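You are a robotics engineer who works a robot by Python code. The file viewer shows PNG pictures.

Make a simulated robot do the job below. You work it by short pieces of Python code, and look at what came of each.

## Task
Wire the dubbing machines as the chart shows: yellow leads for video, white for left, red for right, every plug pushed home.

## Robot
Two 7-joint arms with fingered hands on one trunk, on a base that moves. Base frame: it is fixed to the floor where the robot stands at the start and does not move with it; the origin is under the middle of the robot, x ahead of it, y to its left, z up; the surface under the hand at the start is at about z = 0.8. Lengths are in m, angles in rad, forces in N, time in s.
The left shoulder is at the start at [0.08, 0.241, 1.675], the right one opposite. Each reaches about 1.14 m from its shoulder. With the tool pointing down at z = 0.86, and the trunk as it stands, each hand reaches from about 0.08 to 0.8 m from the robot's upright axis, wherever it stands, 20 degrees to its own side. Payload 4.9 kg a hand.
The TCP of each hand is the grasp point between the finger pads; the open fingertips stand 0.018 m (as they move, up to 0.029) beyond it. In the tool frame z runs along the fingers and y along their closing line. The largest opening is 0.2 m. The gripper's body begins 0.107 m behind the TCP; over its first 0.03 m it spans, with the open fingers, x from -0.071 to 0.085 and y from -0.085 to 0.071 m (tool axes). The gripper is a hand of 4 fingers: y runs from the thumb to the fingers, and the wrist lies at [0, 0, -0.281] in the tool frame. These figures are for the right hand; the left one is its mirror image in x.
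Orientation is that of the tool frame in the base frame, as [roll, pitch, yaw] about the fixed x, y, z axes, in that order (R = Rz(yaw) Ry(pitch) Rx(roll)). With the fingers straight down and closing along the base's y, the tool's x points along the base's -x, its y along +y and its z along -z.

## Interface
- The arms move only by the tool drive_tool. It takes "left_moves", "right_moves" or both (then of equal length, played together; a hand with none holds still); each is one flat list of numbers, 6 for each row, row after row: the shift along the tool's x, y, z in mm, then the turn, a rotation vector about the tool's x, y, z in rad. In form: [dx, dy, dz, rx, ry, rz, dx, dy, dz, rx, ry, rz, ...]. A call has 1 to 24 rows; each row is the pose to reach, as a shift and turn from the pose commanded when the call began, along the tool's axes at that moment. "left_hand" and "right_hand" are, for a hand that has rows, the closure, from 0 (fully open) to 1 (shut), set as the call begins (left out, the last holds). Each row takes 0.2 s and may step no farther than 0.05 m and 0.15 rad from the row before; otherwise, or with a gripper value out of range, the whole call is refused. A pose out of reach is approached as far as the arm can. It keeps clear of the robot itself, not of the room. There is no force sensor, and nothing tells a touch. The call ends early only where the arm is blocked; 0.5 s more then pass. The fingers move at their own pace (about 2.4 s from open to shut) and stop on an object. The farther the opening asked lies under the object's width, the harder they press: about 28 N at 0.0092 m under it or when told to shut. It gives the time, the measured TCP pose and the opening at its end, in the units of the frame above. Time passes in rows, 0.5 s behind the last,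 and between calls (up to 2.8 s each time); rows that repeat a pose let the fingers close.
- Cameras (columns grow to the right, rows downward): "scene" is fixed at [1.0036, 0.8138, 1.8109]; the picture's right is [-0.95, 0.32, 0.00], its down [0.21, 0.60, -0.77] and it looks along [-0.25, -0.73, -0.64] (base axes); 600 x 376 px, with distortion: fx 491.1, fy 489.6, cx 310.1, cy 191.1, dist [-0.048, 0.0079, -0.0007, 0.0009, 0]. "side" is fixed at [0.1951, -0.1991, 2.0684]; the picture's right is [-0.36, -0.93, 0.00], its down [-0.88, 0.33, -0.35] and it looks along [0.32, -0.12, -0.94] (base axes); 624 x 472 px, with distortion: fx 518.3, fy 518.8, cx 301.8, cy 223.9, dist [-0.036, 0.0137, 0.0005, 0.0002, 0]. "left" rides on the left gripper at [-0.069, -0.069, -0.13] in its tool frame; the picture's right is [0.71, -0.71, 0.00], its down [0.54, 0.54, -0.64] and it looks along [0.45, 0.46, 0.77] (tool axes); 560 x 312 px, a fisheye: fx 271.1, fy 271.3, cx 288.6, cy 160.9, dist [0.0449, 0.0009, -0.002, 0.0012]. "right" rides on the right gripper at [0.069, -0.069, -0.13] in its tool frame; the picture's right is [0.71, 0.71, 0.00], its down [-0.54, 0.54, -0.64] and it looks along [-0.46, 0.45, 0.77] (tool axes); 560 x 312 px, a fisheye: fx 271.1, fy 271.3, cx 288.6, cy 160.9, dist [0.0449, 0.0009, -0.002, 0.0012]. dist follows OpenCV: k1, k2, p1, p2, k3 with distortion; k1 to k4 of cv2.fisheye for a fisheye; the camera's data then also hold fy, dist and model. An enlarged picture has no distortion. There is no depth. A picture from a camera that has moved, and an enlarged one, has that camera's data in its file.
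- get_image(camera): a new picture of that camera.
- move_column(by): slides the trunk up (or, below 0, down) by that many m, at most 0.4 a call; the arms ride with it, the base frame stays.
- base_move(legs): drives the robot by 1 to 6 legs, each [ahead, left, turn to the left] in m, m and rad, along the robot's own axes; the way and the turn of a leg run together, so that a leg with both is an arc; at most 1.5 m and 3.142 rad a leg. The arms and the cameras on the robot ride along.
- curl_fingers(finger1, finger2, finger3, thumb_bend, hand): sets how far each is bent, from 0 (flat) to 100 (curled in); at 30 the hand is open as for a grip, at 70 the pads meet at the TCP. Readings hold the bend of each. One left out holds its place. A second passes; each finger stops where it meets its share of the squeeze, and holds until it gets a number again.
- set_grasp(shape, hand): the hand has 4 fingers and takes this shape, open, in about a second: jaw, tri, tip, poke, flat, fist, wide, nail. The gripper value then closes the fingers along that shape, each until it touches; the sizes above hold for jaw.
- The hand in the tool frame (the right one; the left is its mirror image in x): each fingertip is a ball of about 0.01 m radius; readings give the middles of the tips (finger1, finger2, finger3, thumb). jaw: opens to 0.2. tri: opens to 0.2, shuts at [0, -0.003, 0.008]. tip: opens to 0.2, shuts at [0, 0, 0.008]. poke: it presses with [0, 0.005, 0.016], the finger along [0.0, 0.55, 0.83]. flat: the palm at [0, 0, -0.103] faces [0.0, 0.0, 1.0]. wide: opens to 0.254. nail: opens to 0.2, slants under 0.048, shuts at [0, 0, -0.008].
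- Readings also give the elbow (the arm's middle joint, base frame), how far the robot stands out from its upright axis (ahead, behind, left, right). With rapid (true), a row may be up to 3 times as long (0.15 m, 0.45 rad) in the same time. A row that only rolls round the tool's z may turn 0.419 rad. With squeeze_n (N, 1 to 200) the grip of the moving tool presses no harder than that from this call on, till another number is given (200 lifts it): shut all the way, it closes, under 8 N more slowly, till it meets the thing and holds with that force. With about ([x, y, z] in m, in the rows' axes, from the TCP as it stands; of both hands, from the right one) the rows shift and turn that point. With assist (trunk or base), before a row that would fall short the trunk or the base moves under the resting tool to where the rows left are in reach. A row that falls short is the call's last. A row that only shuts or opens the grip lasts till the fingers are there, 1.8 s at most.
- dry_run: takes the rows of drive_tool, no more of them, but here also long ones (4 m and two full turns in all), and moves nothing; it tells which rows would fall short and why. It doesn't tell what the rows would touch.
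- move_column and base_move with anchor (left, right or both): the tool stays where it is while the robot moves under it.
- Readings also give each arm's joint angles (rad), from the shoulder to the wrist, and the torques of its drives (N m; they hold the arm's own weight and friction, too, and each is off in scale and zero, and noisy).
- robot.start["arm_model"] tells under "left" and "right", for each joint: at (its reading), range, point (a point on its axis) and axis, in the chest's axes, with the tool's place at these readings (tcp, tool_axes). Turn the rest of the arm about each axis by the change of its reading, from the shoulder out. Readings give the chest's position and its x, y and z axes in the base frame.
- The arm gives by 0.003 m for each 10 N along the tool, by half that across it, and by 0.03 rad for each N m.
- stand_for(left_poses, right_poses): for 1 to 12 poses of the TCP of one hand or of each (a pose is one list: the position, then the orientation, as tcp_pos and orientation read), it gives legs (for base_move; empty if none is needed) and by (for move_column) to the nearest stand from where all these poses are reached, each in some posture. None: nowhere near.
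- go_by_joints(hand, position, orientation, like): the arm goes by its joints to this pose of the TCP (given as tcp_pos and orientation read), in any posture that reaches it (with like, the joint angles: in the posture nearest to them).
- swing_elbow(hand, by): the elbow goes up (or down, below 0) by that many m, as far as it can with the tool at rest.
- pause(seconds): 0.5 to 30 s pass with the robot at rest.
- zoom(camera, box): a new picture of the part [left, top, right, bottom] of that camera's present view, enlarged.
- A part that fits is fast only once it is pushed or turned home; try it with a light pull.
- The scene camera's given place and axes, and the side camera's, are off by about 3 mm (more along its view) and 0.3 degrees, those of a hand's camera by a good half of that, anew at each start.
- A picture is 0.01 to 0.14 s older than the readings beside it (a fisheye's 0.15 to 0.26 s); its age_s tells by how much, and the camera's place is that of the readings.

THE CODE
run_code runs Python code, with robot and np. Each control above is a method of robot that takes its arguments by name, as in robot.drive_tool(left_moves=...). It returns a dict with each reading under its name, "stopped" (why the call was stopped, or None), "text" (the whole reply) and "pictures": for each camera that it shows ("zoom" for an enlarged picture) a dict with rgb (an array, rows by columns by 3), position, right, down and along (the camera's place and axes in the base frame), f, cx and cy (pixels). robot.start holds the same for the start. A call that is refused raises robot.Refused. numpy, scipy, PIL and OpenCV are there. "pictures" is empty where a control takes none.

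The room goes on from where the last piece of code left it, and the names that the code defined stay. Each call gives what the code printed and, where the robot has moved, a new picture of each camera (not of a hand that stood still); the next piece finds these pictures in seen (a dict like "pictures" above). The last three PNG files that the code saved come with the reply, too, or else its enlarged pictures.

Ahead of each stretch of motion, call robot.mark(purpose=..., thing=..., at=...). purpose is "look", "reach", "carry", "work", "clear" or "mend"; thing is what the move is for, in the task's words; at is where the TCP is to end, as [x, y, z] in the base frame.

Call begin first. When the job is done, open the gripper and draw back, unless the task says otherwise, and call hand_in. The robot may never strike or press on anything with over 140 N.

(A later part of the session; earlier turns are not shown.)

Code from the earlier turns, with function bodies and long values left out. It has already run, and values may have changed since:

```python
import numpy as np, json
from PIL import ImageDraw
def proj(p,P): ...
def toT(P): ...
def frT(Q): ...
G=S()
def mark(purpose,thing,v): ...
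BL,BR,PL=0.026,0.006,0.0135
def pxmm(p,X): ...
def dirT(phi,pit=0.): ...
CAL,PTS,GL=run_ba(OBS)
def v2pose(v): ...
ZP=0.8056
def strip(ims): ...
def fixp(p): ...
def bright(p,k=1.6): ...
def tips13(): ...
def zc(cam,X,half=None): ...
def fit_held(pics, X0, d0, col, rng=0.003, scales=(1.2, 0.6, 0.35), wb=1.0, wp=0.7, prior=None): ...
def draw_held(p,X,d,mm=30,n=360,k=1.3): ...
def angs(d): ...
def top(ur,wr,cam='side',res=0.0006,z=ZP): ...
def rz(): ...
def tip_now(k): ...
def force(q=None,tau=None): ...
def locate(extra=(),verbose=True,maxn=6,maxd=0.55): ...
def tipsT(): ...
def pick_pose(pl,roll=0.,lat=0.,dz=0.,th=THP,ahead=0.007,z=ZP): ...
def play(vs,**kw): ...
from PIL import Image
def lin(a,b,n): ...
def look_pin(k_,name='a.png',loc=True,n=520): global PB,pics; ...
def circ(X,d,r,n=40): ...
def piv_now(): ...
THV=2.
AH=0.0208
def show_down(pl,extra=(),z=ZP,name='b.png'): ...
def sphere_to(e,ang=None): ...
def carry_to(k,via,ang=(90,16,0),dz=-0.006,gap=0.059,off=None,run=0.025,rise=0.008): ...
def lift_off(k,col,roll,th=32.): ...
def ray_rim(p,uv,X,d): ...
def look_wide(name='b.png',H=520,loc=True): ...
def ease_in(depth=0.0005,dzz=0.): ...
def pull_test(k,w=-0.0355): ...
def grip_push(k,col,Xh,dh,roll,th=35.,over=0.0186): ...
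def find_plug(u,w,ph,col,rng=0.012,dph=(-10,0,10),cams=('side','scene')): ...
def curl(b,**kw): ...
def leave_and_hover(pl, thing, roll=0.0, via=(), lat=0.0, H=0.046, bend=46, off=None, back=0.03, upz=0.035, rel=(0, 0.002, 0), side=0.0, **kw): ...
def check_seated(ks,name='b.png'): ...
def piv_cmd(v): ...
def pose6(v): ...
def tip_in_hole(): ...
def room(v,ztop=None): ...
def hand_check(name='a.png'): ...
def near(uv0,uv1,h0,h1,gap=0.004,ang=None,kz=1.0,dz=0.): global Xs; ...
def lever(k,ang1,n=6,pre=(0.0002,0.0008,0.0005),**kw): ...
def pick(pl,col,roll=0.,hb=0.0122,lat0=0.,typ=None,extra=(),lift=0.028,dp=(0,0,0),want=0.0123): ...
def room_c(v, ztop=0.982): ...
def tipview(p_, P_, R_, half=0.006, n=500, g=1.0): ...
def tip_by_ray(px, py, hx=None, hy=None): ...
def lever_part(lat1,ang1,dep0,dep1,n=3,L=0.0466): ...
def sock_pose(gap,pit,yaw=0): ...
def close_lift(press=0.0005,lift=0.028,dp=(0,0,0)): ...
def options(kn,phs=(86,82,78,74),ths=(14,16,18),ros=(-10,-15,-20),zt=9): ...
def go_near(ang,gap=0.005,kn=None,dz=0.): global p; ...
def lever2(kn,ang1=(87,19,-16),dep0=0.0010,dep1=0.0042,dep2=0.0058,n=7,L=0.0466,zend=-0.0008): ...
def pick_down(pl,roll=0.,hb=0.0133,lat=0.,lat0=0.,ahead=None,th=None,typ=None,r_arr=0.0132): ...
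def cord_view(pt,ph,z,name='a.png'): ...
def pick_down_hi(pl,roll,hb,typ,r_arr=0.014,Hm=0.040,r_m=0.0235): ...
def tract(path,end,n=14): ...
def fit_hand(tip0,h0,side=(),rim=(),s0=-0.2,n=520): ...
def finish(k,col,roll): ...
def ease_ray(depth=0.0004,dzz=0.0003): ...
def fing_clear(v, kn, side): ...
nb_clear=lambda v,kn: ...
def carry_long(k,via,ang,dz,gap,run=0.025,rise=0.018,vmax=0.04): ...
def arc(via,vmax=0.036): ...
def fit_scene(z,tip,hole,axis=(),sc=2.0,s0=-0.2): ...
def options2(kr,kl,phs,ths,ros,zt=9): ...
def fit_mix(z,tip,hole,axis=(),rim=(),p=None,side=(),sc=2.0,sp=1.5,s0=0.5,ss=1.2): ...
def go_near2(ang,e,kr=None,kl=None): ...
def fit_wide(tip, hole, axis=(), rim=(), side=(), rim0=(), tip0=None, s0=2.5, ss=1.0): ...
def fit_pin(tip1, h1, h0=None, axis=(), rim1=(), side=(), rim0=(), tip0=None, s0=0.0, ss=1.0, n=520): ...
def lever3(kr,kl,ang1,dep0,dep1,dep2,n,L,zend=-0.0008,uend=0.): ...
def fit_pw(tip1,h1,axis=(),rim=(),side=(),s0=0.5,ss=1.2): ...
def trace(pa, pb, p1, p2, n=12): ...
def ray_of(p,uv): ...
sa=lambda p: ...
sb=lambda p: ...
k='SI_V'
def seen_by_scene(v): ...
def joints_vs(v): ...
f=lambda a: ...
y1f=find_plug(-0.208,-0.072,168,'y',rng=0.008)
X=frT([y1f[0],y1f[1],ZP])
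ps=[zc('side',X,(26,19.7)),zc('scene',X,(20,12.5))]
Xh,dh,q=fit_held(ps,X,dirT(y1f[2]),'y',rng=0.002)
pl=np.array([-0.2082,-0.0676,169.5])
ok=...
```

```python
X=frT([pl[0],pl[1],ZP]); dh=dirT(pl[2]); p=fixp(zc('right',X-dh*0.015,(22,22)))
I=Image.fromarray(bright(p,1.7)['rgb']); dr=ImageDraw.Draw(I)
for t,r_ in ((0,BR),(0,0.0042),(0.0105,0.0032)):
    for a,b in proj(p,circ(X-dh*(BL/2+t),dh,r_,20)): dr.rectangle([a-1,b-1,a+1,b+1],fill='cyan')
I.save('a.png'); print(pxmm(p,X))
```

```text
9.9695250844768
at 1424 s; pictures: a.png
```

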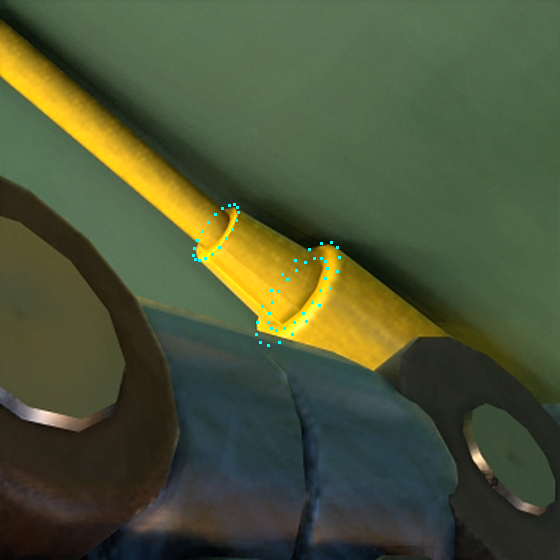

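```python
k='P_V'; G.ztop=0.889
off=np.array([0.0035,-0.0026,-0.0018,0,0,0]); ro=-9.
at=lambda H_,l=0.: pick_pose(pl,ro,l,dz=H_-0.0168,th=THV,ahead=AH,z=ZP)-off
H=0.0122-0.0004; G.at=at; mark('reach',G.thing,at(H))
play([at(0.045,0.030)],squeeze_n=7.9); curl(100)
r=rz()[0]; n=int(np.clip(round(((r-0.0255)/0.0152-0.5)/0.2),1,9)); good=abs(rz()[2])<0.004 and r<0.058
if good:
    play(lin(G.c,at(0.030,0.009),n)); r=rz()[0]; good=r<0.029 and abs(force()[1])<3
if good:
    n=int(np.clip(round(((r-0.0132)/0.0042-0.25)/0.2),2,20)); play(lin(G.c,at(H,0.0006),n)+[at(H,0.0006)],squeeze_n=1)
    locate(); b=np.mean(tipsT(),0); rf=G.tR.T@(frT([pl[0],pl[1],ZP])-dirT(pl[2])*0.013-G.tP)
    fin=b[2]+(rz()[1]+0.0105); press=float(np.clip(fin-0.0131,-0.0005,0.0018))
    if force()[2]<-1.5: press=min(press,0.0002)
    print('balls z %.1f final %.1f press %.1f rear face'%(b[2]*1000,fin*1000,press*1000),np.round(rf*1000,1))
    if rz()[0]<0.0145 and 0.005<rf[1]<0.0108: print(close_lift(press=press,lift=0.028,dp=(0,-0.012,0))); look_wide()
    else: show_down(pl)
else: show_down(pl)
```

```text
t 1424.9  | cmd [-0.1971 -0.0985  0.8371] [169.5   2.   -9. ] | m-c [ 3.  -3.3 -0.8] | r,z,x,y [70.6  9.   0.3  0. ] | F [-0.  -0.2  0. ]
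curl 100 t 1426.2  | cmd [-0.1971 -0.0985  0.8371] [169.5   2.   -9. ] | m-c [ 3.  -3.3 -0.8] | r,z,x,y [51.6  7.8  0.1 -0.2] | F [ 0.2  0.  -0.4]
t 1427.9  | cmd [-0.1933 -0.0778  0.8221] [169.5   2.   -9. ] | m-c [ 2.3 -1.7 -0.4] | r,z,x,y [26.5 -2.1 -0.2  0.3] | F [-0.2  0.2 -0.2]
t 1431.3  | cmd [-0.1917 -0.0696  0.8039] [169.5   2.   -9. ] | m-c [ 3.4 -2.7 -2.4] | r,z,x,y [ 10.6 -10.2  -0.3   0.2] | F [-0.4 -0.1 -0.6]
locate [] true-meas [0. 0. 0.] true-cmd [ 3.4 -2.7 -2.4] [-0.04 -0.08 -0.11] res mm None
balls z 12.0 final 12.3 press -0.5 rear face [-1.6  7.6 -3.6]
t 1431.8  | cmd [-0.1917 -0.0696  0.8044] [169.5   2.   -9. ] | m-c [ 3.4 -2.7 -2.8] | r,z,x,y [ 10.6 -10.2  -0.3   0.2] | F [-0.1  0.   0.2]
curl 100 t 1432.7  | cmd [-0.1917 -0.0696  0.8044] [169.5   2.   -9. ] | m-c [ 3.5 -2.2 -1.4] | r,z,x,y [ 9.8 -8.4 -0.5 -0.2] | F [-0.3 -0.1 -1. ]
t 1434.1  | cmd [-0.1917 -0.0816  0.8324] [169.5   2.   -9. ] | m-c [ 2.9 -2.  -1.3] | r,z,x,y [10.4 -8.3  0.1  0.3] | F [ 0.4 -0.2 -0.2]
[[0.0105, 0.0006, -0.0084], [-0.0002, -0.02, -0.0731], [-0.0102, 0.0, -0.0082], [-0.0003, 0.0253, -0.0281]]
True
locate ['P_V'] true-meas [ 0.1 -0.5 -0.7] true-cmd [ 3.1 -2.4 -2. ] [-0.07  0.01 -0.26] res mm 0.06
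at 1434 s; pictures: scene, right, side, b.png
```

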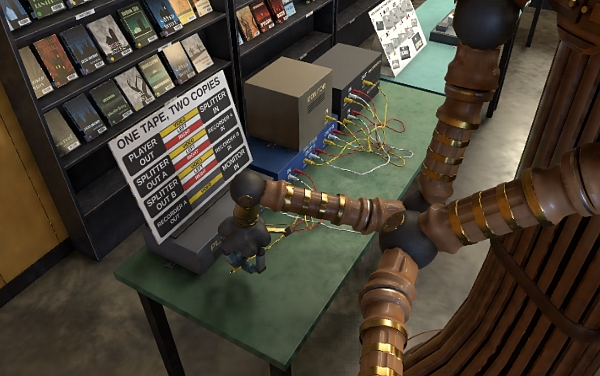

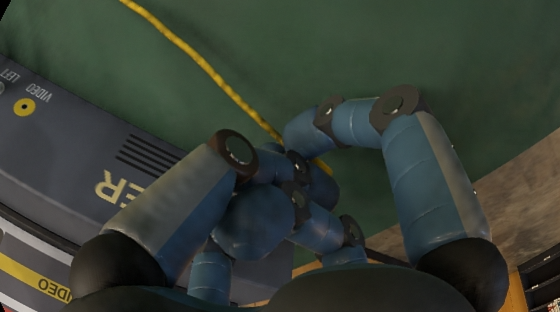

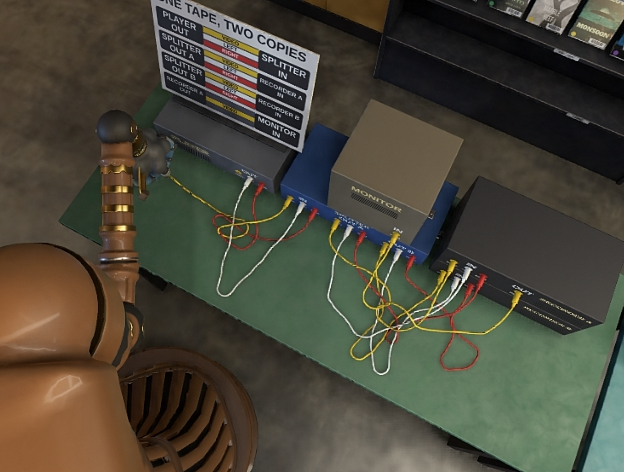

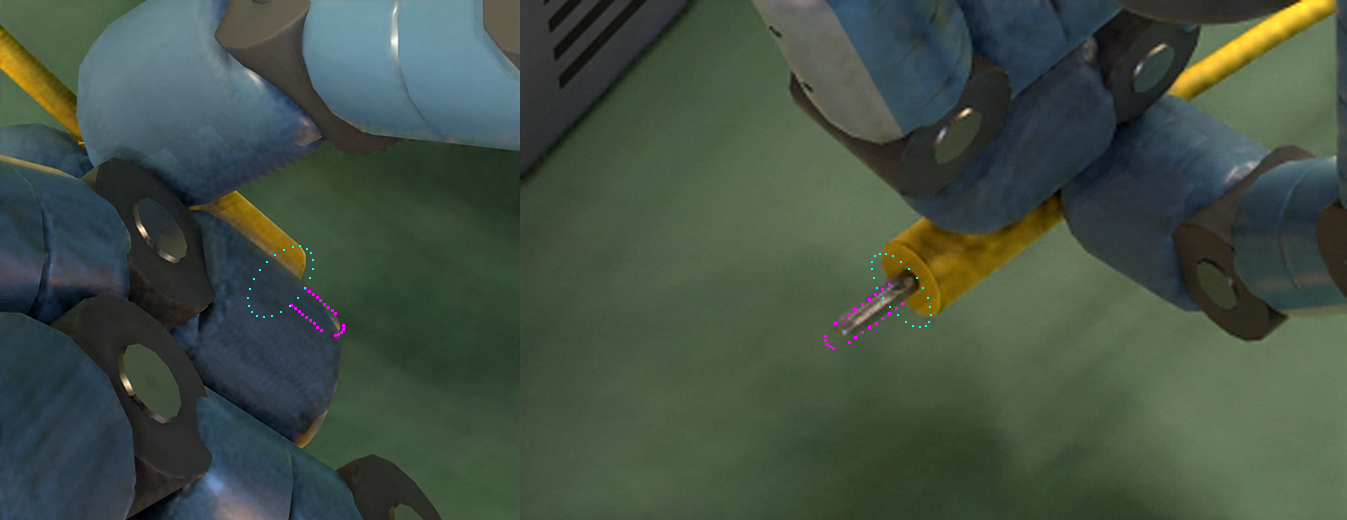

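```python
carry_to(k,[[-0.172,-0.135,0.87,155,6,-8],[-0.095,-0.20,0.915,118,10,-9],[-0.015,-0.17,0.905,92,13,-11]],ang=(86,14,-12),dz=-0.007,gap=0.067,run=0.022,rise=0.018)
look_wide(); look_pin(k,loc=False); tip_now(k); G.xm=rz()[2]; G.zp=rz()[1]+0.0075
sd=zc('side',frT(PTS[k]+[0,-0.02,0.003]),(18,13.6)); Image.fromarray(bright(sd,1.7)['rgb']).resize((900,680),Image.LANCZOS).save('d.png')
```

```text
19 rows
every row is in reach
t 1438.8  | cmd [-0.0055 -0.062   0.8294] [ 86.  14. -12.] | m-c [ 4.8 -1.2 -0.5] | r,z,x,y [10.  -8.4 -0.3 -0.2] | F [ 0.2  0.3 -0.4]
([0.0097, -0.0003, -0.0087], [-0.0102, 0.0, -0.0082]) [-0.492, -0.066, 0.777, 1.925, -0.271, -1.787, 0.538]
locate ['P_V'] true-meas [-0.5 -0.4 -1.7] true-cmd [ 4.3 -1.6 -2.2] [ 0.17 -0.01 -0.21] res mm 0.11
tip-socket mm [  1.  -20.3   5.4] [89.6 15.6]
at 1439 s; pictures: scene, right, side, b.png, a.png, d.png
```

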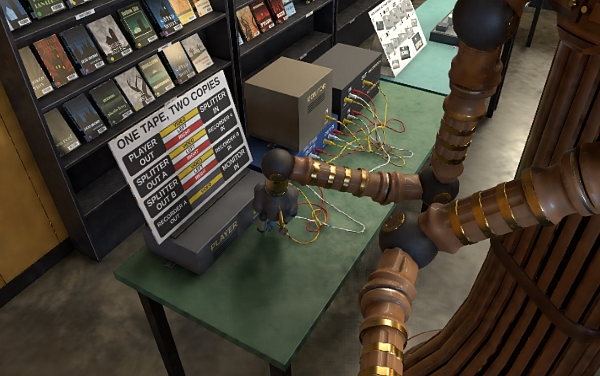

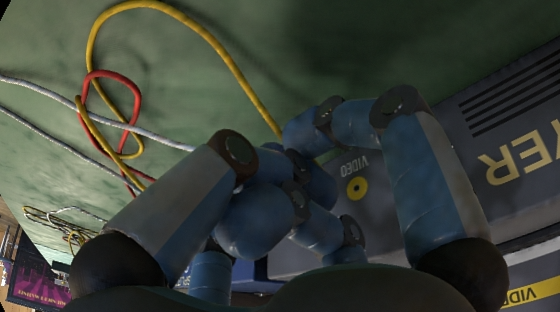

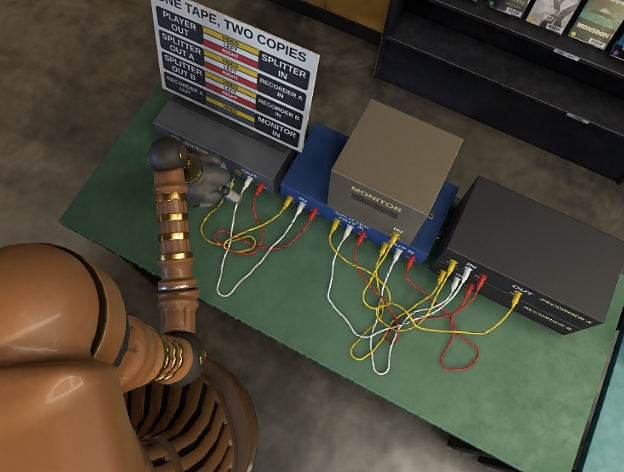

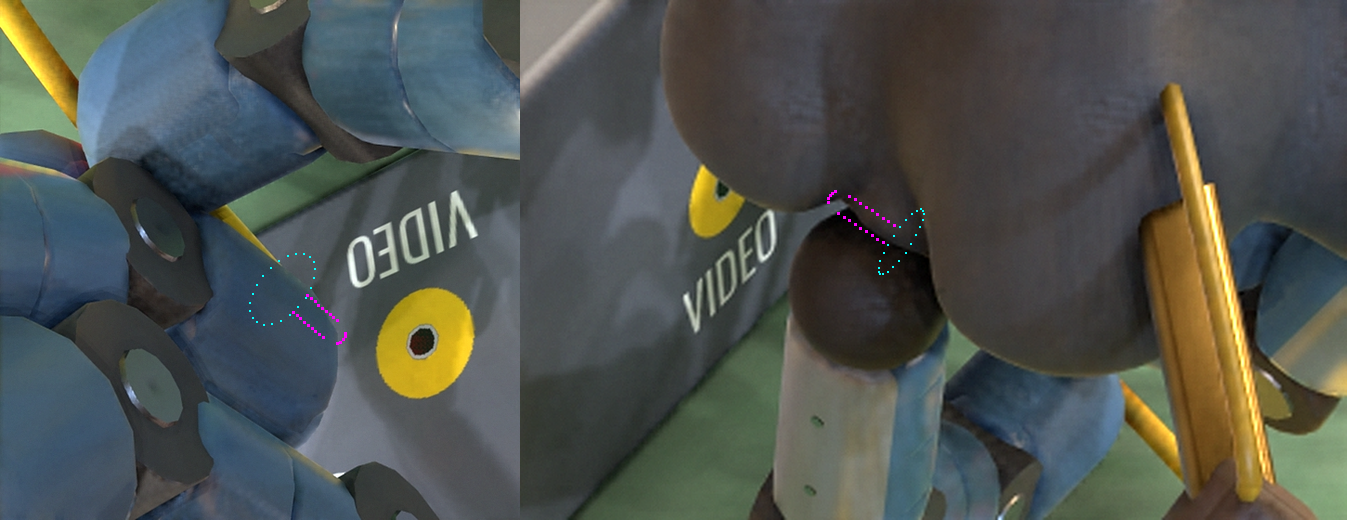

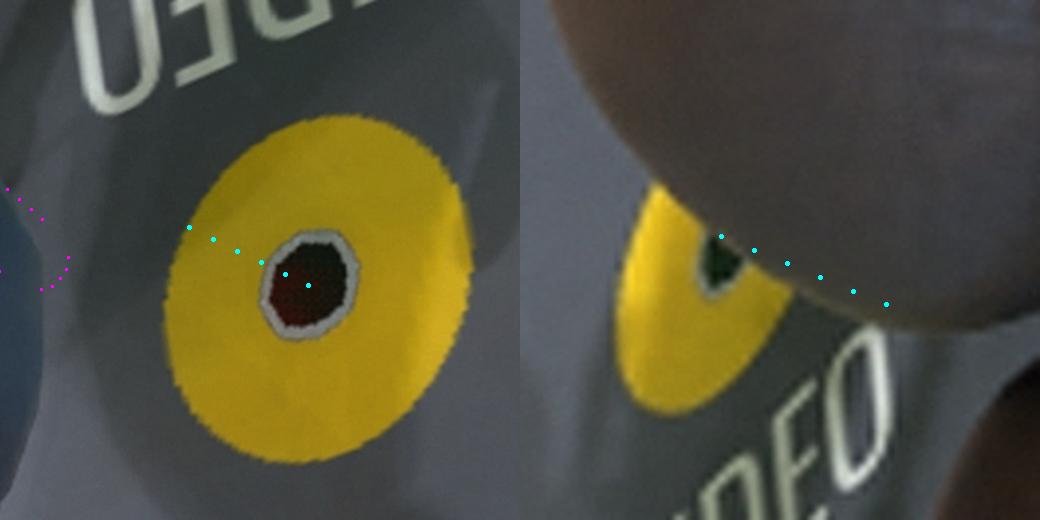

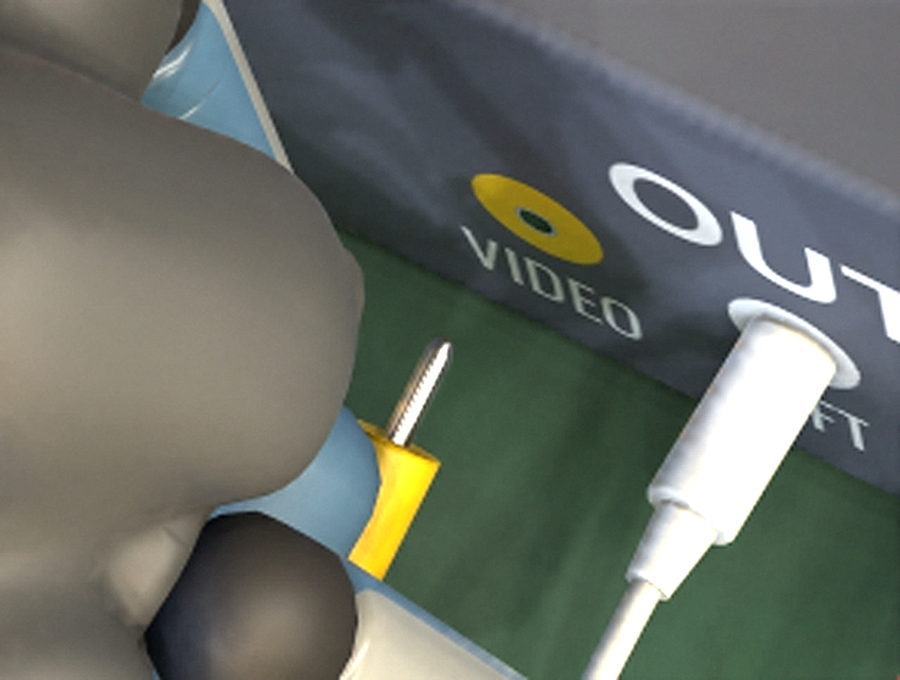

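```python
I=Image.open('b.png'); I.crop((195,185,295,285)).resize((800,800),Image.LANCZOS).save('c.png')
fit_mix(sd,(439,353),(537,220),axis=[(420,395),(400,437)],rim=[(440,463),(362,422)],p=G.wide[0],side=[(226,206),(251,233),(276,260)],sc=900/sd['rgb'].shape[1],sp=520/G.wide[0]['rgb'].shape[0],s0=0.5,ss=1.2)
def jv(v):
    P,R=v2pose(v+np.r_[G.off[:3],0,0,0]); return np.round((toT(P+R@np.array([-0.037,0,-0.0182]))-PTS['P_L'])*1000,1)
for ang in ((86,14,-12),(84,12,-14),(84,10,-14),(86,10,-16),(82,12,-16),(84,8,-16)):
    v=sphere_to([0,0.0005,0],ang); P,R=v2pose(v+G.off); print(ang,angs(R@G.dt),jv(v),fing_clear(v,'P_L',-1),room(v,9),room_c(v,0.889))
```

```text
[-0.6  9.9 -3.1  0.   0.3] 1.07 [ 0.6 -0.3  0.3  0.5  0.1  0.5  0.   0.   0. ] [  2.4 -24.8  11. ] [88.3 24. ]
[-0.6  9.9 -3.1  0.   0.3] 1.07 [ 0.6 -0.3  0.3  0.5  0.1  0.5  0.   0.   0. ] [  2.4 -24.8  11. ] [88.3 24. ]
[-0.6  9.9 -3.1  0.   0.3] 1.07 [ 0.6 -0.3  0.3  0.5  0.1  0.5  0.   0.   0. ] [  2.4 -24.8  11. ] [88.3 24. ]
(86, 14, -12) [88.3 24. ] [ -5.3 -47.9   5.6] [23.2 13.4] [-2.  16.3] 5.8
(84, 12, -14) [86.6 22. ] [ -7.6 -48.9   8.4] [25.5 16.4] [-6.8 16.9] 3.1
(84, 10, -14) [86.1 20.1] [ -8.  -48.8   9.9] [26.1 17.4] [-10.3  18.8] 1.2
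(86, 10, -16) [88.8 20. ] [ -6.6 -47.8  11.1] [25.2 16.7] [-9.5 17.4] 1.6
(82, 12, -16) [85.4 21.9] [ -9.6 -49.8   9.5] [27.4 18.7] [-8.5 15.5] 2.1
(84, 8, -16) [86.3 18.1] [ -8.8 -48.7  12.6] [27.3 19.3] [-14.2  19.3] -1.0
at 1439 s; pictures: c.png
```

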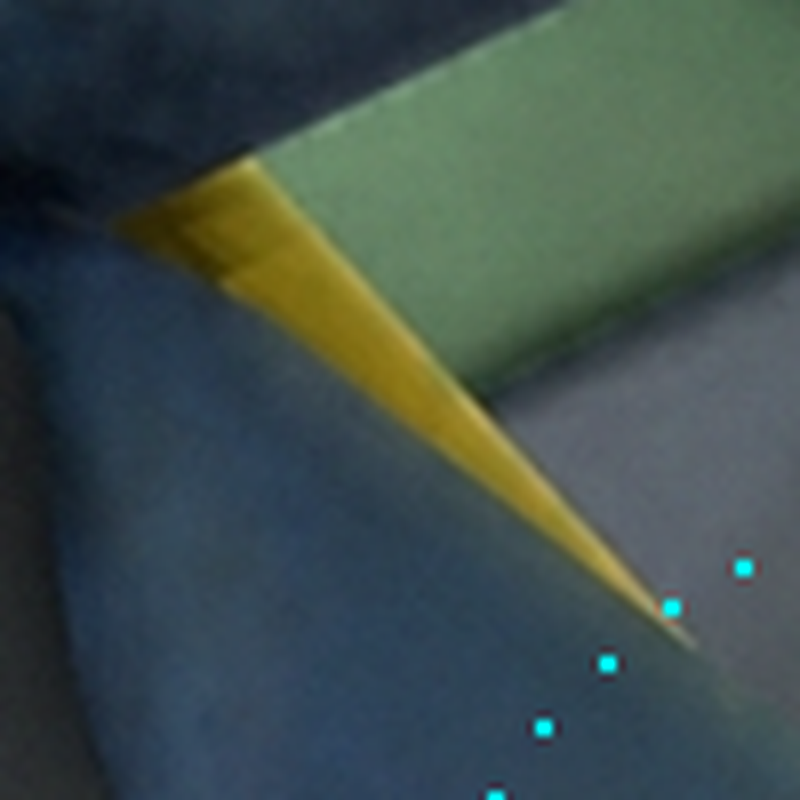

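```python
fit_mix(sd,(439,353),(537,220),axis=[(420,395),(400,437)],rim=[(440,463),(362,422)],p=G.wide[0],side=[(227.3,204.8),(253.8,234.4),(276.9,260.3)],sc=900/sd['rgb'].shape[1],sp=520/G.wide[0]['rgb'].shape[0],s0=0.5,ss=1.2)
ang=(83,12.5,-15); v=sphere_to([0,0.0005,0],ang); print(jv(v),fing_clear(v,'P_L',-1),room(v),room_c(v,0.889))
go_near2(ang,[0,-0.005,0.0005],kr='P_L')
def look_side(name='d.png'):
    global sd
    sd=zc('side',frT(PTS[k]+[0,-0.010,0.0]),(11,8.3)); Image.fromarray(bright(sd,1.7)['rgb']).resize((900,680),Image.LANCZOS).save(name)
look_side(); I=Image.open('b.png'); I.crop((195,165,315,285)).resize((840,840),Image.LANCZOS).save('c.png')
```

```text
[-0.6 10.  -3.3  0.2  0.5] 1.37 [ 0.6 -0.2  0.3  0.5  0.1  0.4  0.4  0.1 -0.3] [  2.4 -24.7  11. ] [88.1 24.2]
[-0.6 10.  -3.3  0.2  0.5] 1.37 [ 0.6 -0.2  0.3  0.5  0.1  0.4  0.4  0.1 -0.3] [  2.4 -24.7  11. ] [88.1 24.2]
[-0.6 10.  -3.3  0.2  0.5] 1.37 [ 0.6 -0.2  0.3  0.5  0.1  0.4  0.4  0.1 -0.3] [  2.4 -24.7  11. ] [88.1 24.2]
[ -8.5 -49.4   8.7] [26.3 17.3] [ 3.3 15.8] 3.2
[(37.6, 0), (35.1, 0), (30.9, 0), (26.9, 0), (24.1, 0), (22.4, 0), (21.8, 0)] room [ 8.8 16.3]
t 1440.4  | cmd [-0.0094 -0.0427  0.8201] [ 83.   12.5 -15. ] | m-c [ 3.7 -1.5 -0.4] | r,z,x,y [10.  -8.4 -0.3 -0.2] | F [0.2 0.2 0.2]
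([0.0097, -0.0003, -0.0087], [-0.0102, 0.0, -0.0082])
locate ['P_V'] true-meas [ 0.5 -0.4 -0.1] true-cmd [ 4.2 -1.9 -0.5] [ 0.11  0.08 -0.12] res mm 0.05
tip-socket mm [ 0.1 -3.9  2.9] [86.  22.7]
at 1440 s; pictures: scene, right, side, a.png, d.png, c.png
```

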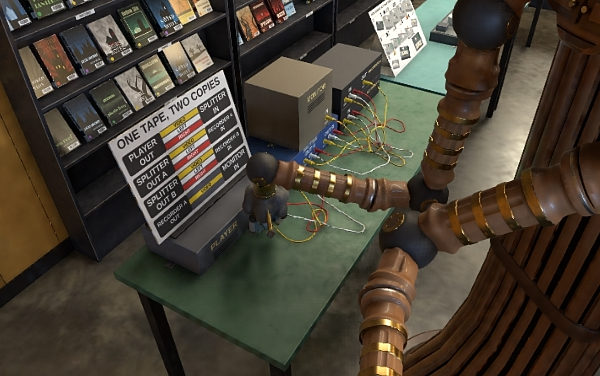

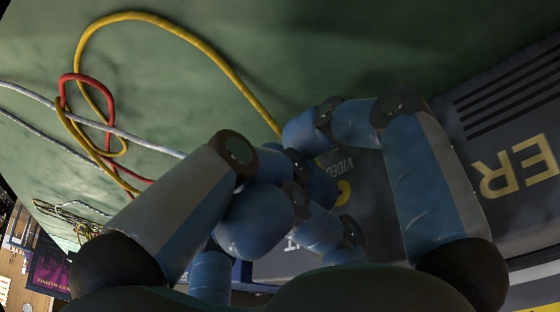

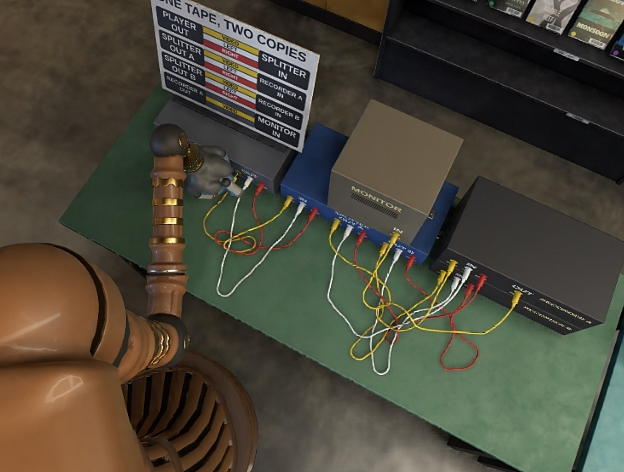

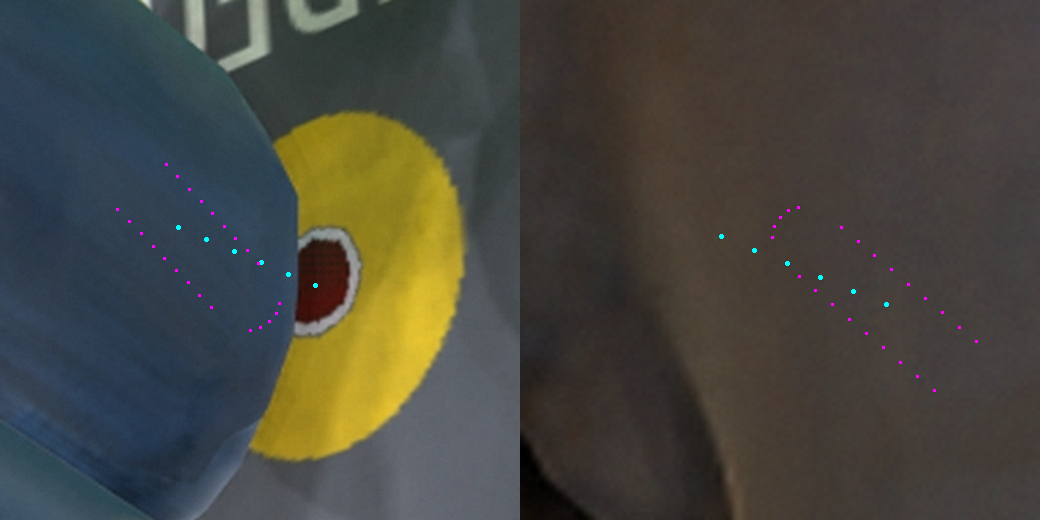

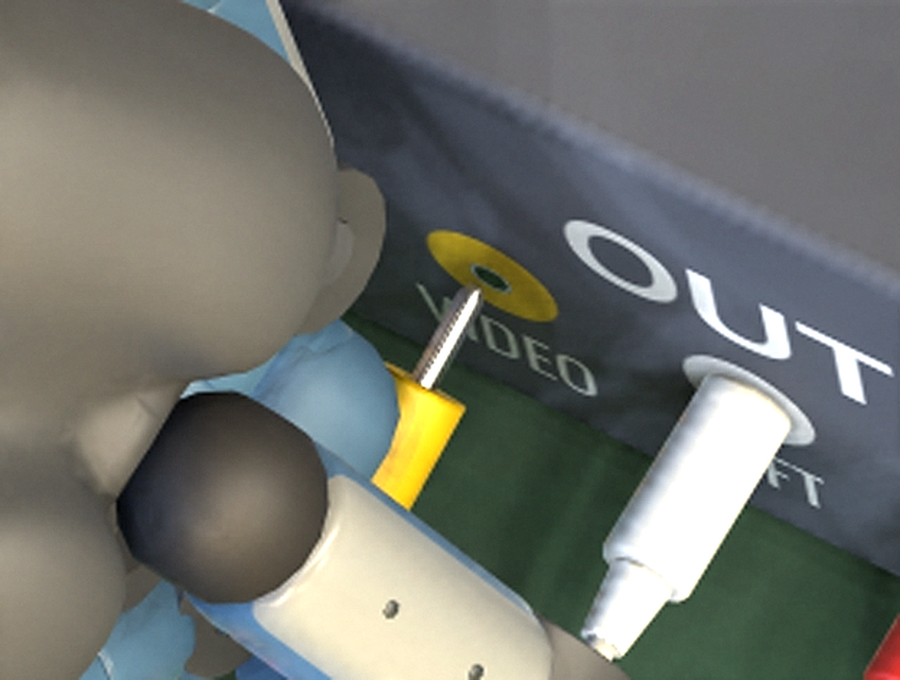

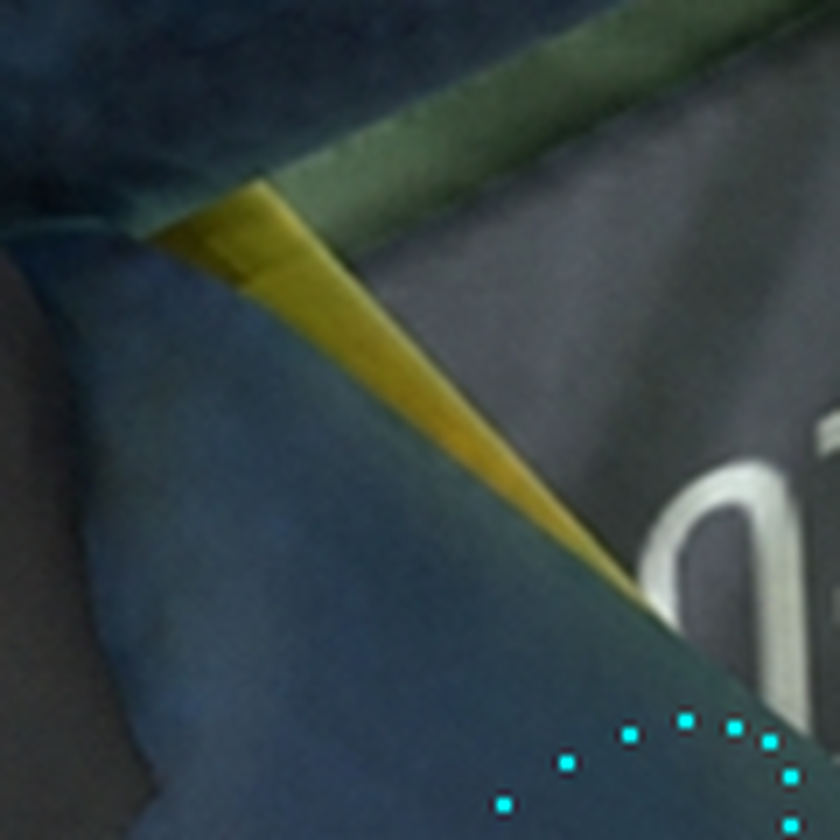

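```python
fit_mix(sd,(468,299),(492,277),axis=[(446,340),(424,382)],rim=[(465,409),(388,364)],p=G.wide[0],side=[(233.3,190.7),(259.3,220),(285.3,248.1)],sc=900/sd['rgb'].shape[1],sp=520/G.wide[0]['rgb'].shape[0],s0=-0.3,ss=1.0)
print(np.round(G.e_s*1000,1))
if abs(G.e_s[0])<0.003 and abs(G.e_s[2])<0.003:
    ease_in(0.0005,dzz=0.0); print(tips13()); look_wide(); look_side(); print(np.round(piv_now()*1000,1))
```

```text
[ 0.1  9.8 -3.   0.2  0.3] 0.94 [ 0.4 -0.4  0.1  0.2  0.2  0.7  0.5 -0.1 -0.2] [-0.2 -4.7  2.4] [86.1 22.3]
[ 0.1  9.8 -3.   0.2  0.3] 0.94 [ 0.4 -0.4  0.1  0.2  0.2  0.7  0.5 -0.1 -0.2] [-0.2 -4.7  2.4] [86.1 22.3]
[ 0.1  9.8 -3.   0.2  0.3] 0.94 [ 0.4 -0.4  0.1  0.2  0.2  0.7  0.5 -0.1 -0.2] [-0.2 -4.7  2.4] [86.1 22.3]
[-0.2 -4.7  2.4]
t 1441.6  | cmd [-0.0092 -0.0375  0.8177] [ 83.   12.5 -15. ] | m-c [ 2.5 -1.8 -1. ] | r,z,x,y [ 9.5 -9.   0.1 -0.6] | F [-0.1  0.3 -0. ]
([0.0097, -0.0003, -0.0087], [-0.0094, -0.0008, -0.0094])
locate ['P_V'] true-meas [ 0.3 -0.1  0.3] true-cmd [ 2.8 -1.9 -0.7] [ 0.11  0.09 -0.01] res mm 0.04
[ -4.2 -42.4 -17.5]
at 1442 s; pictures: scene, right, side, b.png, d.png
```

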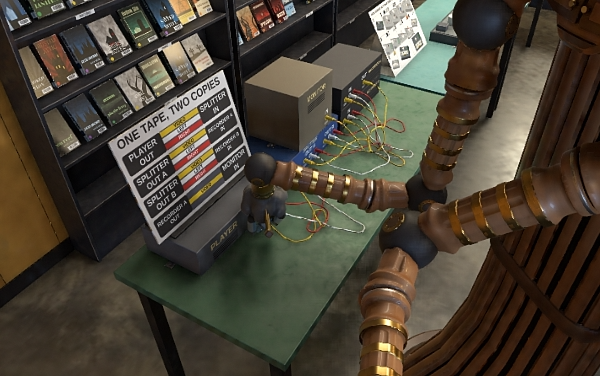

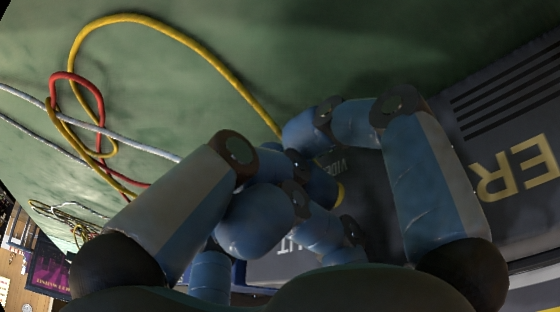

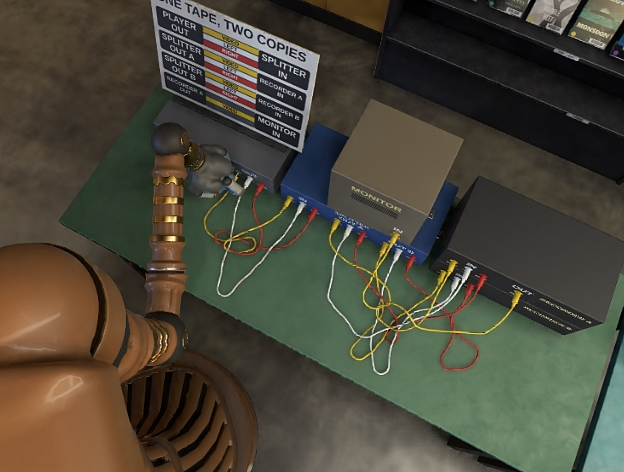

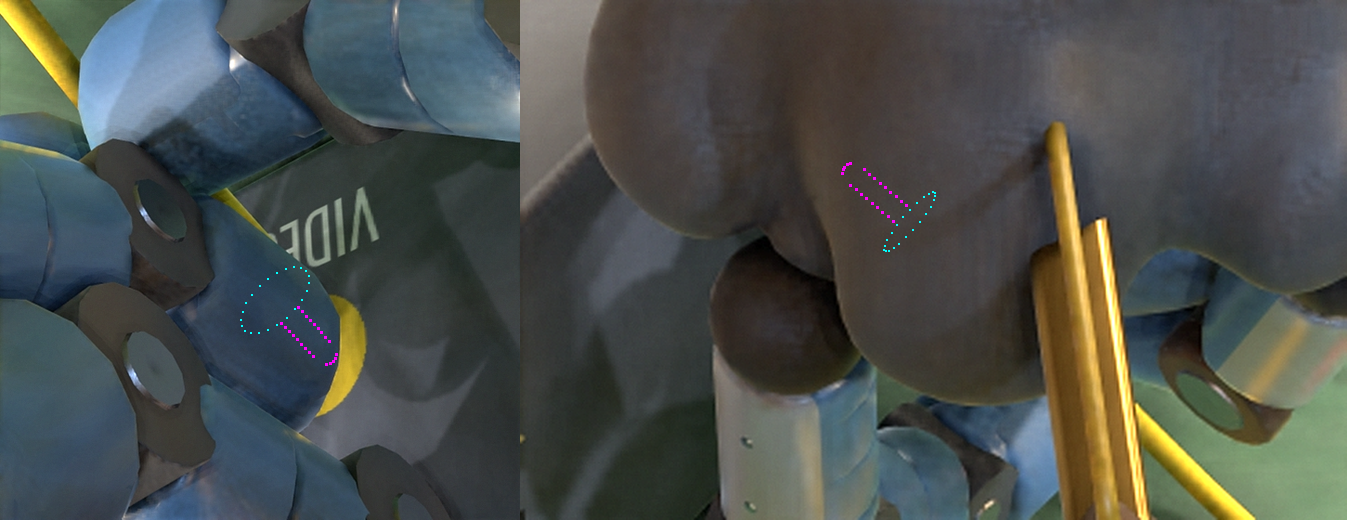

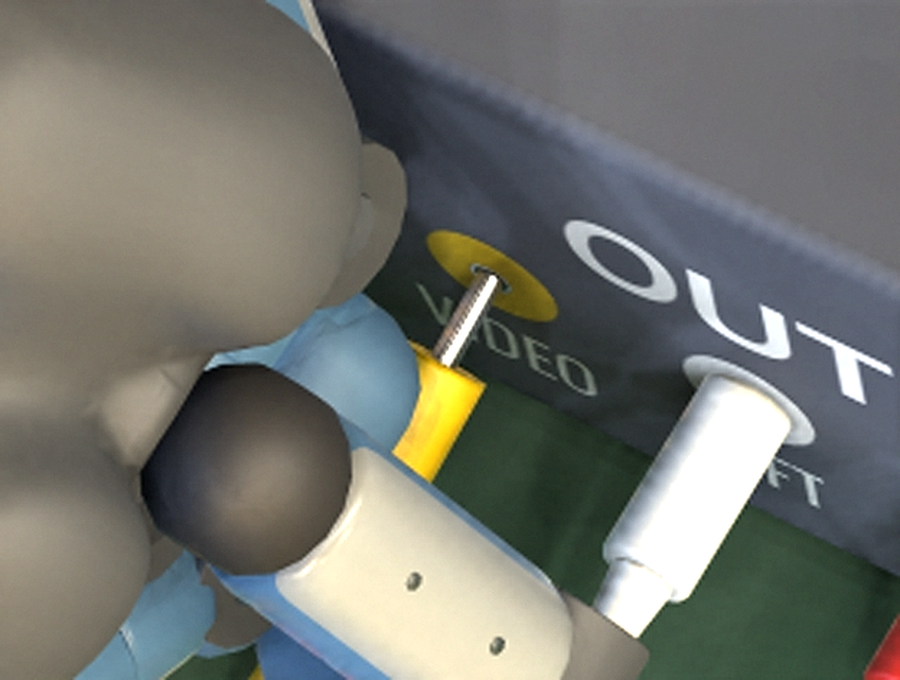

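```python
lever2('P_L',n=6,dep0=0.0012,dep1=0.0042,dep2=0.006); look_side()
```

```text
pivot [ -4.2 -42.4 -17.5] depth now 0.6
[(18.1, 3.4), (19.8, 5.8), (21.6, 7.7), (23.2, 9.7), (24.6, 11.6), (25.7, 13.1), (26.6, 14.5), (26.2, 13.6), (25.8, 12.7)]
t 1443.8  | cmd [-0.005  -0.0356  0.8345] [ 87.  19. -16.] | m-c [ 4.  -1.4 -1. ] | r,z,x,y [11.  -7.6 -0.  -2. ] | F [0.5 2.5 0.6]
([0.0109, -0.0025, -0.0071], [-0.011, -0.0015, -0.008])
locate ['P_V'] true-meas [-0.2  0.  -0.2] true-cmd [ 3.8 -1.4 -1.2] [ 0.07  0.05 -0.16] res mm 0.02
pivot [  1.  -40.1  -1.3]
at 1444 s; pictures: scene, right, side, a.png, d.png
```

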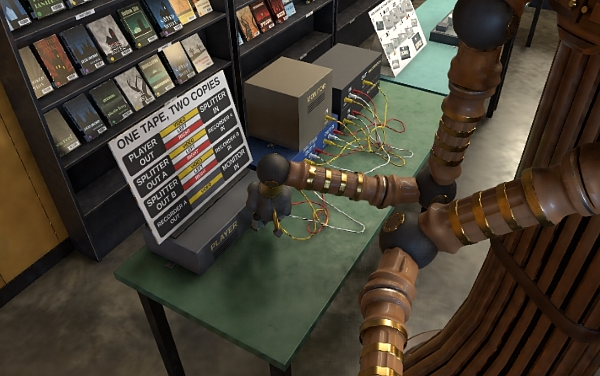

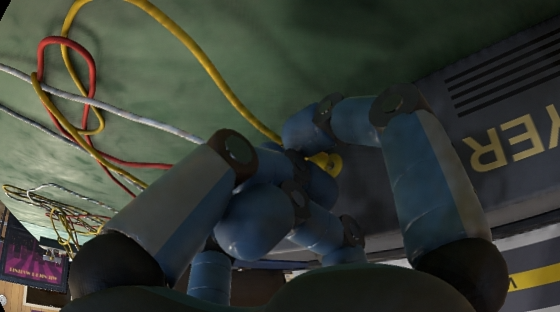

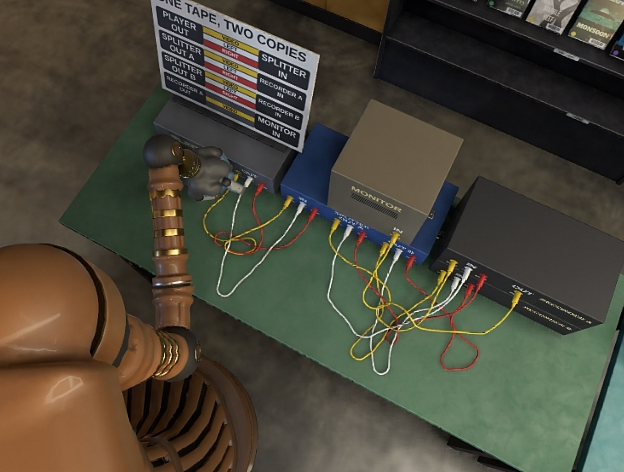

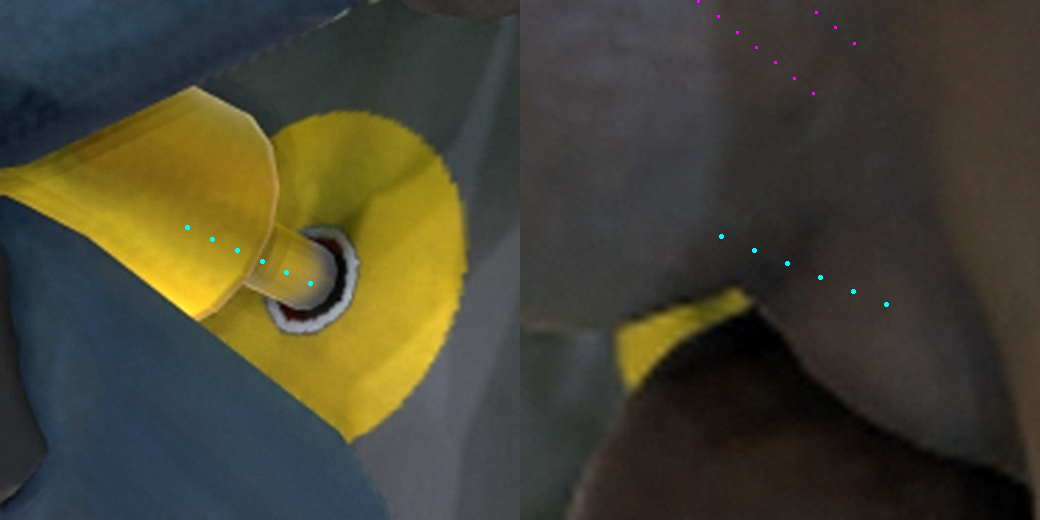

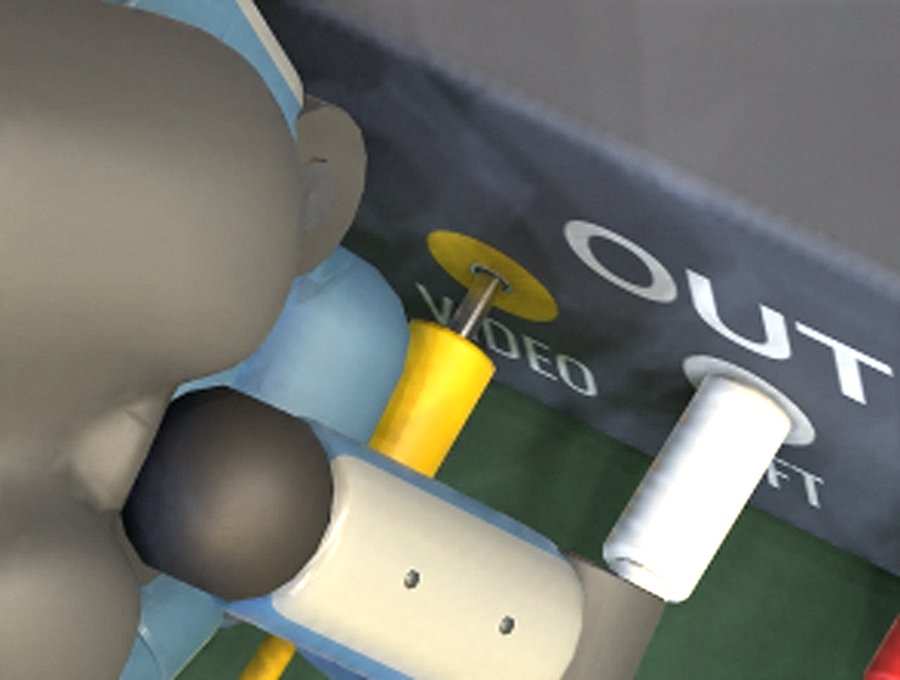

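```python
Xh,dh=lift_off(k,'y',-14); print(G.sock)
```

```text
t 1445.7  | cmd [-0.0061 -0.0426  0.8535] [ 90.  32. -14.] | m-c [ 1.5 -1.3 -1.5] | r,z,x,y [ 9.  -8.8  0.1  0.2] | F [ 0.1  0.7 -0.7]
curl 65.5 t 1447.0  | cmd [-0.0061 -0.0426  0.8535] [ 90.  32. -14.] | m-c [ 1.7 -1.3 -1.5] | r,z,x,y [18.6  5.2  0.2  0. ] | F [ 0.3  0.3 -0.1]
[[0.0188, 0.0003, 0.0053], [-0.0001, -0.024, -0.0705], [-0.0184, -0.0003, 0.005], [0.0, 0.0234, -0.0271]]
locate [] true-meas [0. 0. 0.] true-cmd [ 1.7 -1.3 -1.5] [ 0.1   0.18 -0.09] res mm None
gap mm 11.1 pitch 8.1 yaw -6.8 score 0.48
relief in tool [ 8.5 -8.9 27.6] tips [-0.003  -0.0482  0.0188]
(np.float64(11.052118691099704), np.float64(8.06974920876535), np.float64(-6.755793571908398), np.float64(0.4763811230659485))
at 1447 s; pictures: scene, right, side, a.png
```

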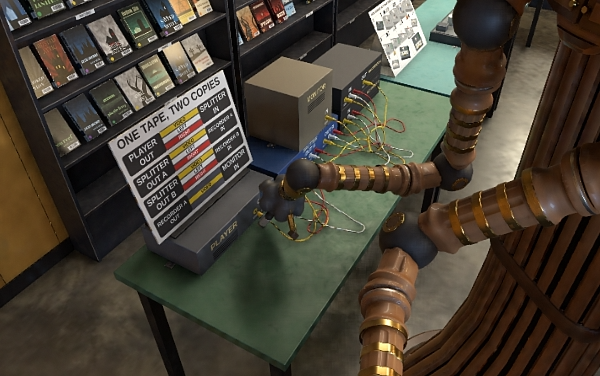

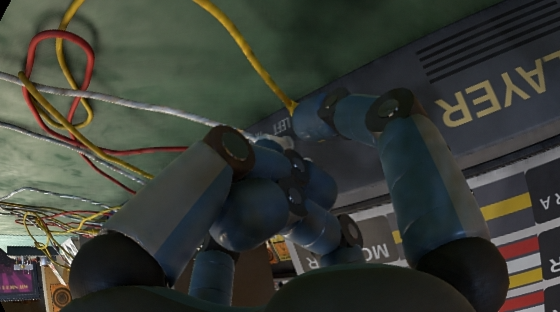

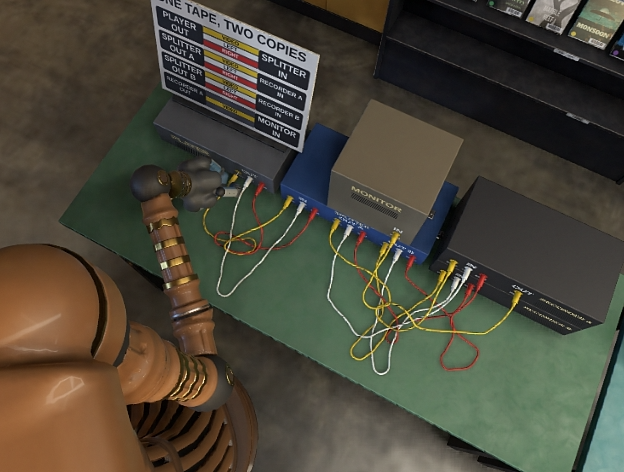

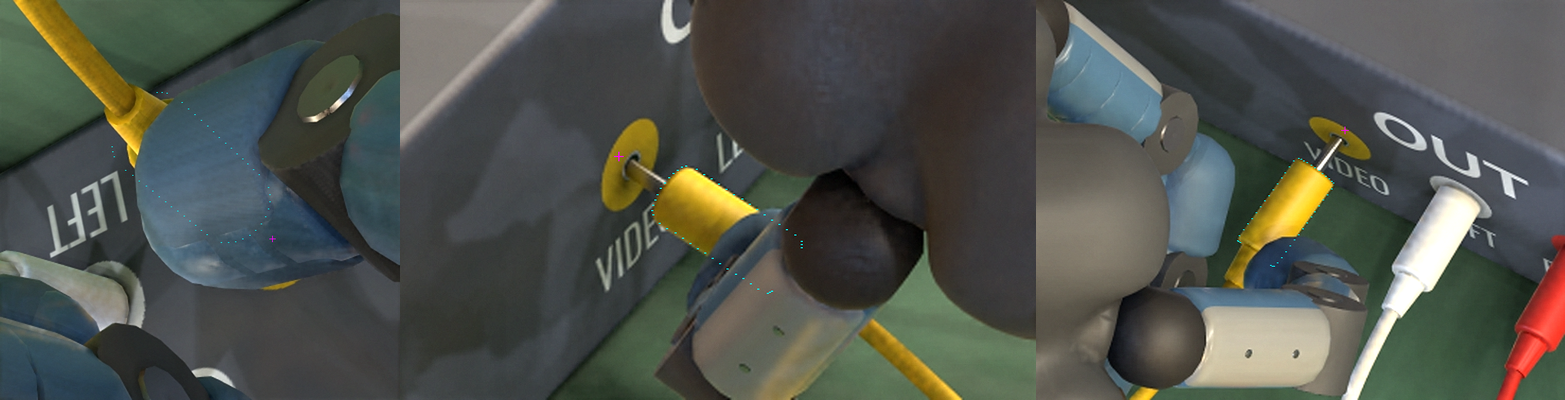

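```python
G.Xh,G.dh=Xh,dh; G.t=G.c+np.array([0.0032,-0.0018,-0.0011,0,0,0])
if grip_push(k,'y',Xh,dh,-14): pull_test(k,w=-0.0368)
```

```text
grip at [ -5.2 -43.5  -6.7]
t 1448.7  | cmd [-0.0106 -0.0389  0.8293] [ 83.2  37.  -14. ] | m-c [ 2.9 -0.2 -1.4] | r,z,x,y [21.4  7.6  0.3  0.2] | F [ 0.2 -0.3  0.3]
locate ['P_V'] true-meas [ 0.7 -0.3  0.3] true-cmd [ 3.6 -0.5 -1.1] [0.08 0.11 0.13] res mm 0.06
miss [-0.4 -1.3  0.6]
curl 70 t 1450.0  | cmd [-0.0106 -0.0389  0.8293] [ 83.2  37.  -14. ] | m-c [ 2.9 -0.5 -1.3] | r,z,x,y [11.2  9.  -0.1 -0.2] | F [0.4 0.8 0.9]
curl 100 t 1451.0  | cmd [-0.0106 -0.0389  0.8293] [ 83.2  37.  -14. ] | m-c [ 2.9 -0.3 -1.3] | r,z,x,y [10.6  9.1 -0.7  0. ] | F [0.3 0.5 0.3]
([0.0099, 0.0001, 0.0093], [-0.0114, 0.0, 0.0089])
t 1452.5  | cmd [-0.0068 -0.0265  0.8394] [ 90.  35. -14.] | m-c [ 2.9 -5.3 -1.1] | r,z,x,y [10.5  8.7 -0.2 -4.2] | F [-0.1  8.3  1.5]
([0.0103, -0.0041, 0.0088], [-0.0107, -0.0043, 0.0085])
locate ['P_V'] true-meas [-0.1  0.  -0.1] true-cmd [ 2.8 -5.3 -1.2] [0.05 0.04 0.08] res mm 0.01
balls [ -0.9 -37.7  -0.1]
t 1453.7  | cmd [-0.0074 -0.0146  0.8422] [ 90.  35. -14.] | m-c [ 2.8 -6.2 -2. ] | r,z,x,y [10.3  9.4 -0.9 -8.4] | F [-0.7 16.7  1.8]
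([0.0094, -0.0081, 0.0095], [-0.0112, -0.0088, 0.0092])
locate ['P_V'] true-meas [-0.2  0.1 -0.2] true-cmd [ 2.5 -6.2 -2.2] [ 0.11 -0.42 -0.04] res mm 0.02
balls [ -0.3 -29.8  -1. ]
t 1455.0  | cmd [-0.0054 -0.0328  0.8359] [ 90.  35. -14.] | m-c [ 3.   0.4 -2.1] | r,z,x,y [10.7  9.4 -0.1  2.1] | F [ 0.2 -4.6  0.5]
([0.0106, 0.0024, 0.0104], [-0.0108, 0.0018, 0.0085])
at 1455 s; pictures: scene, right, side, a.png
```

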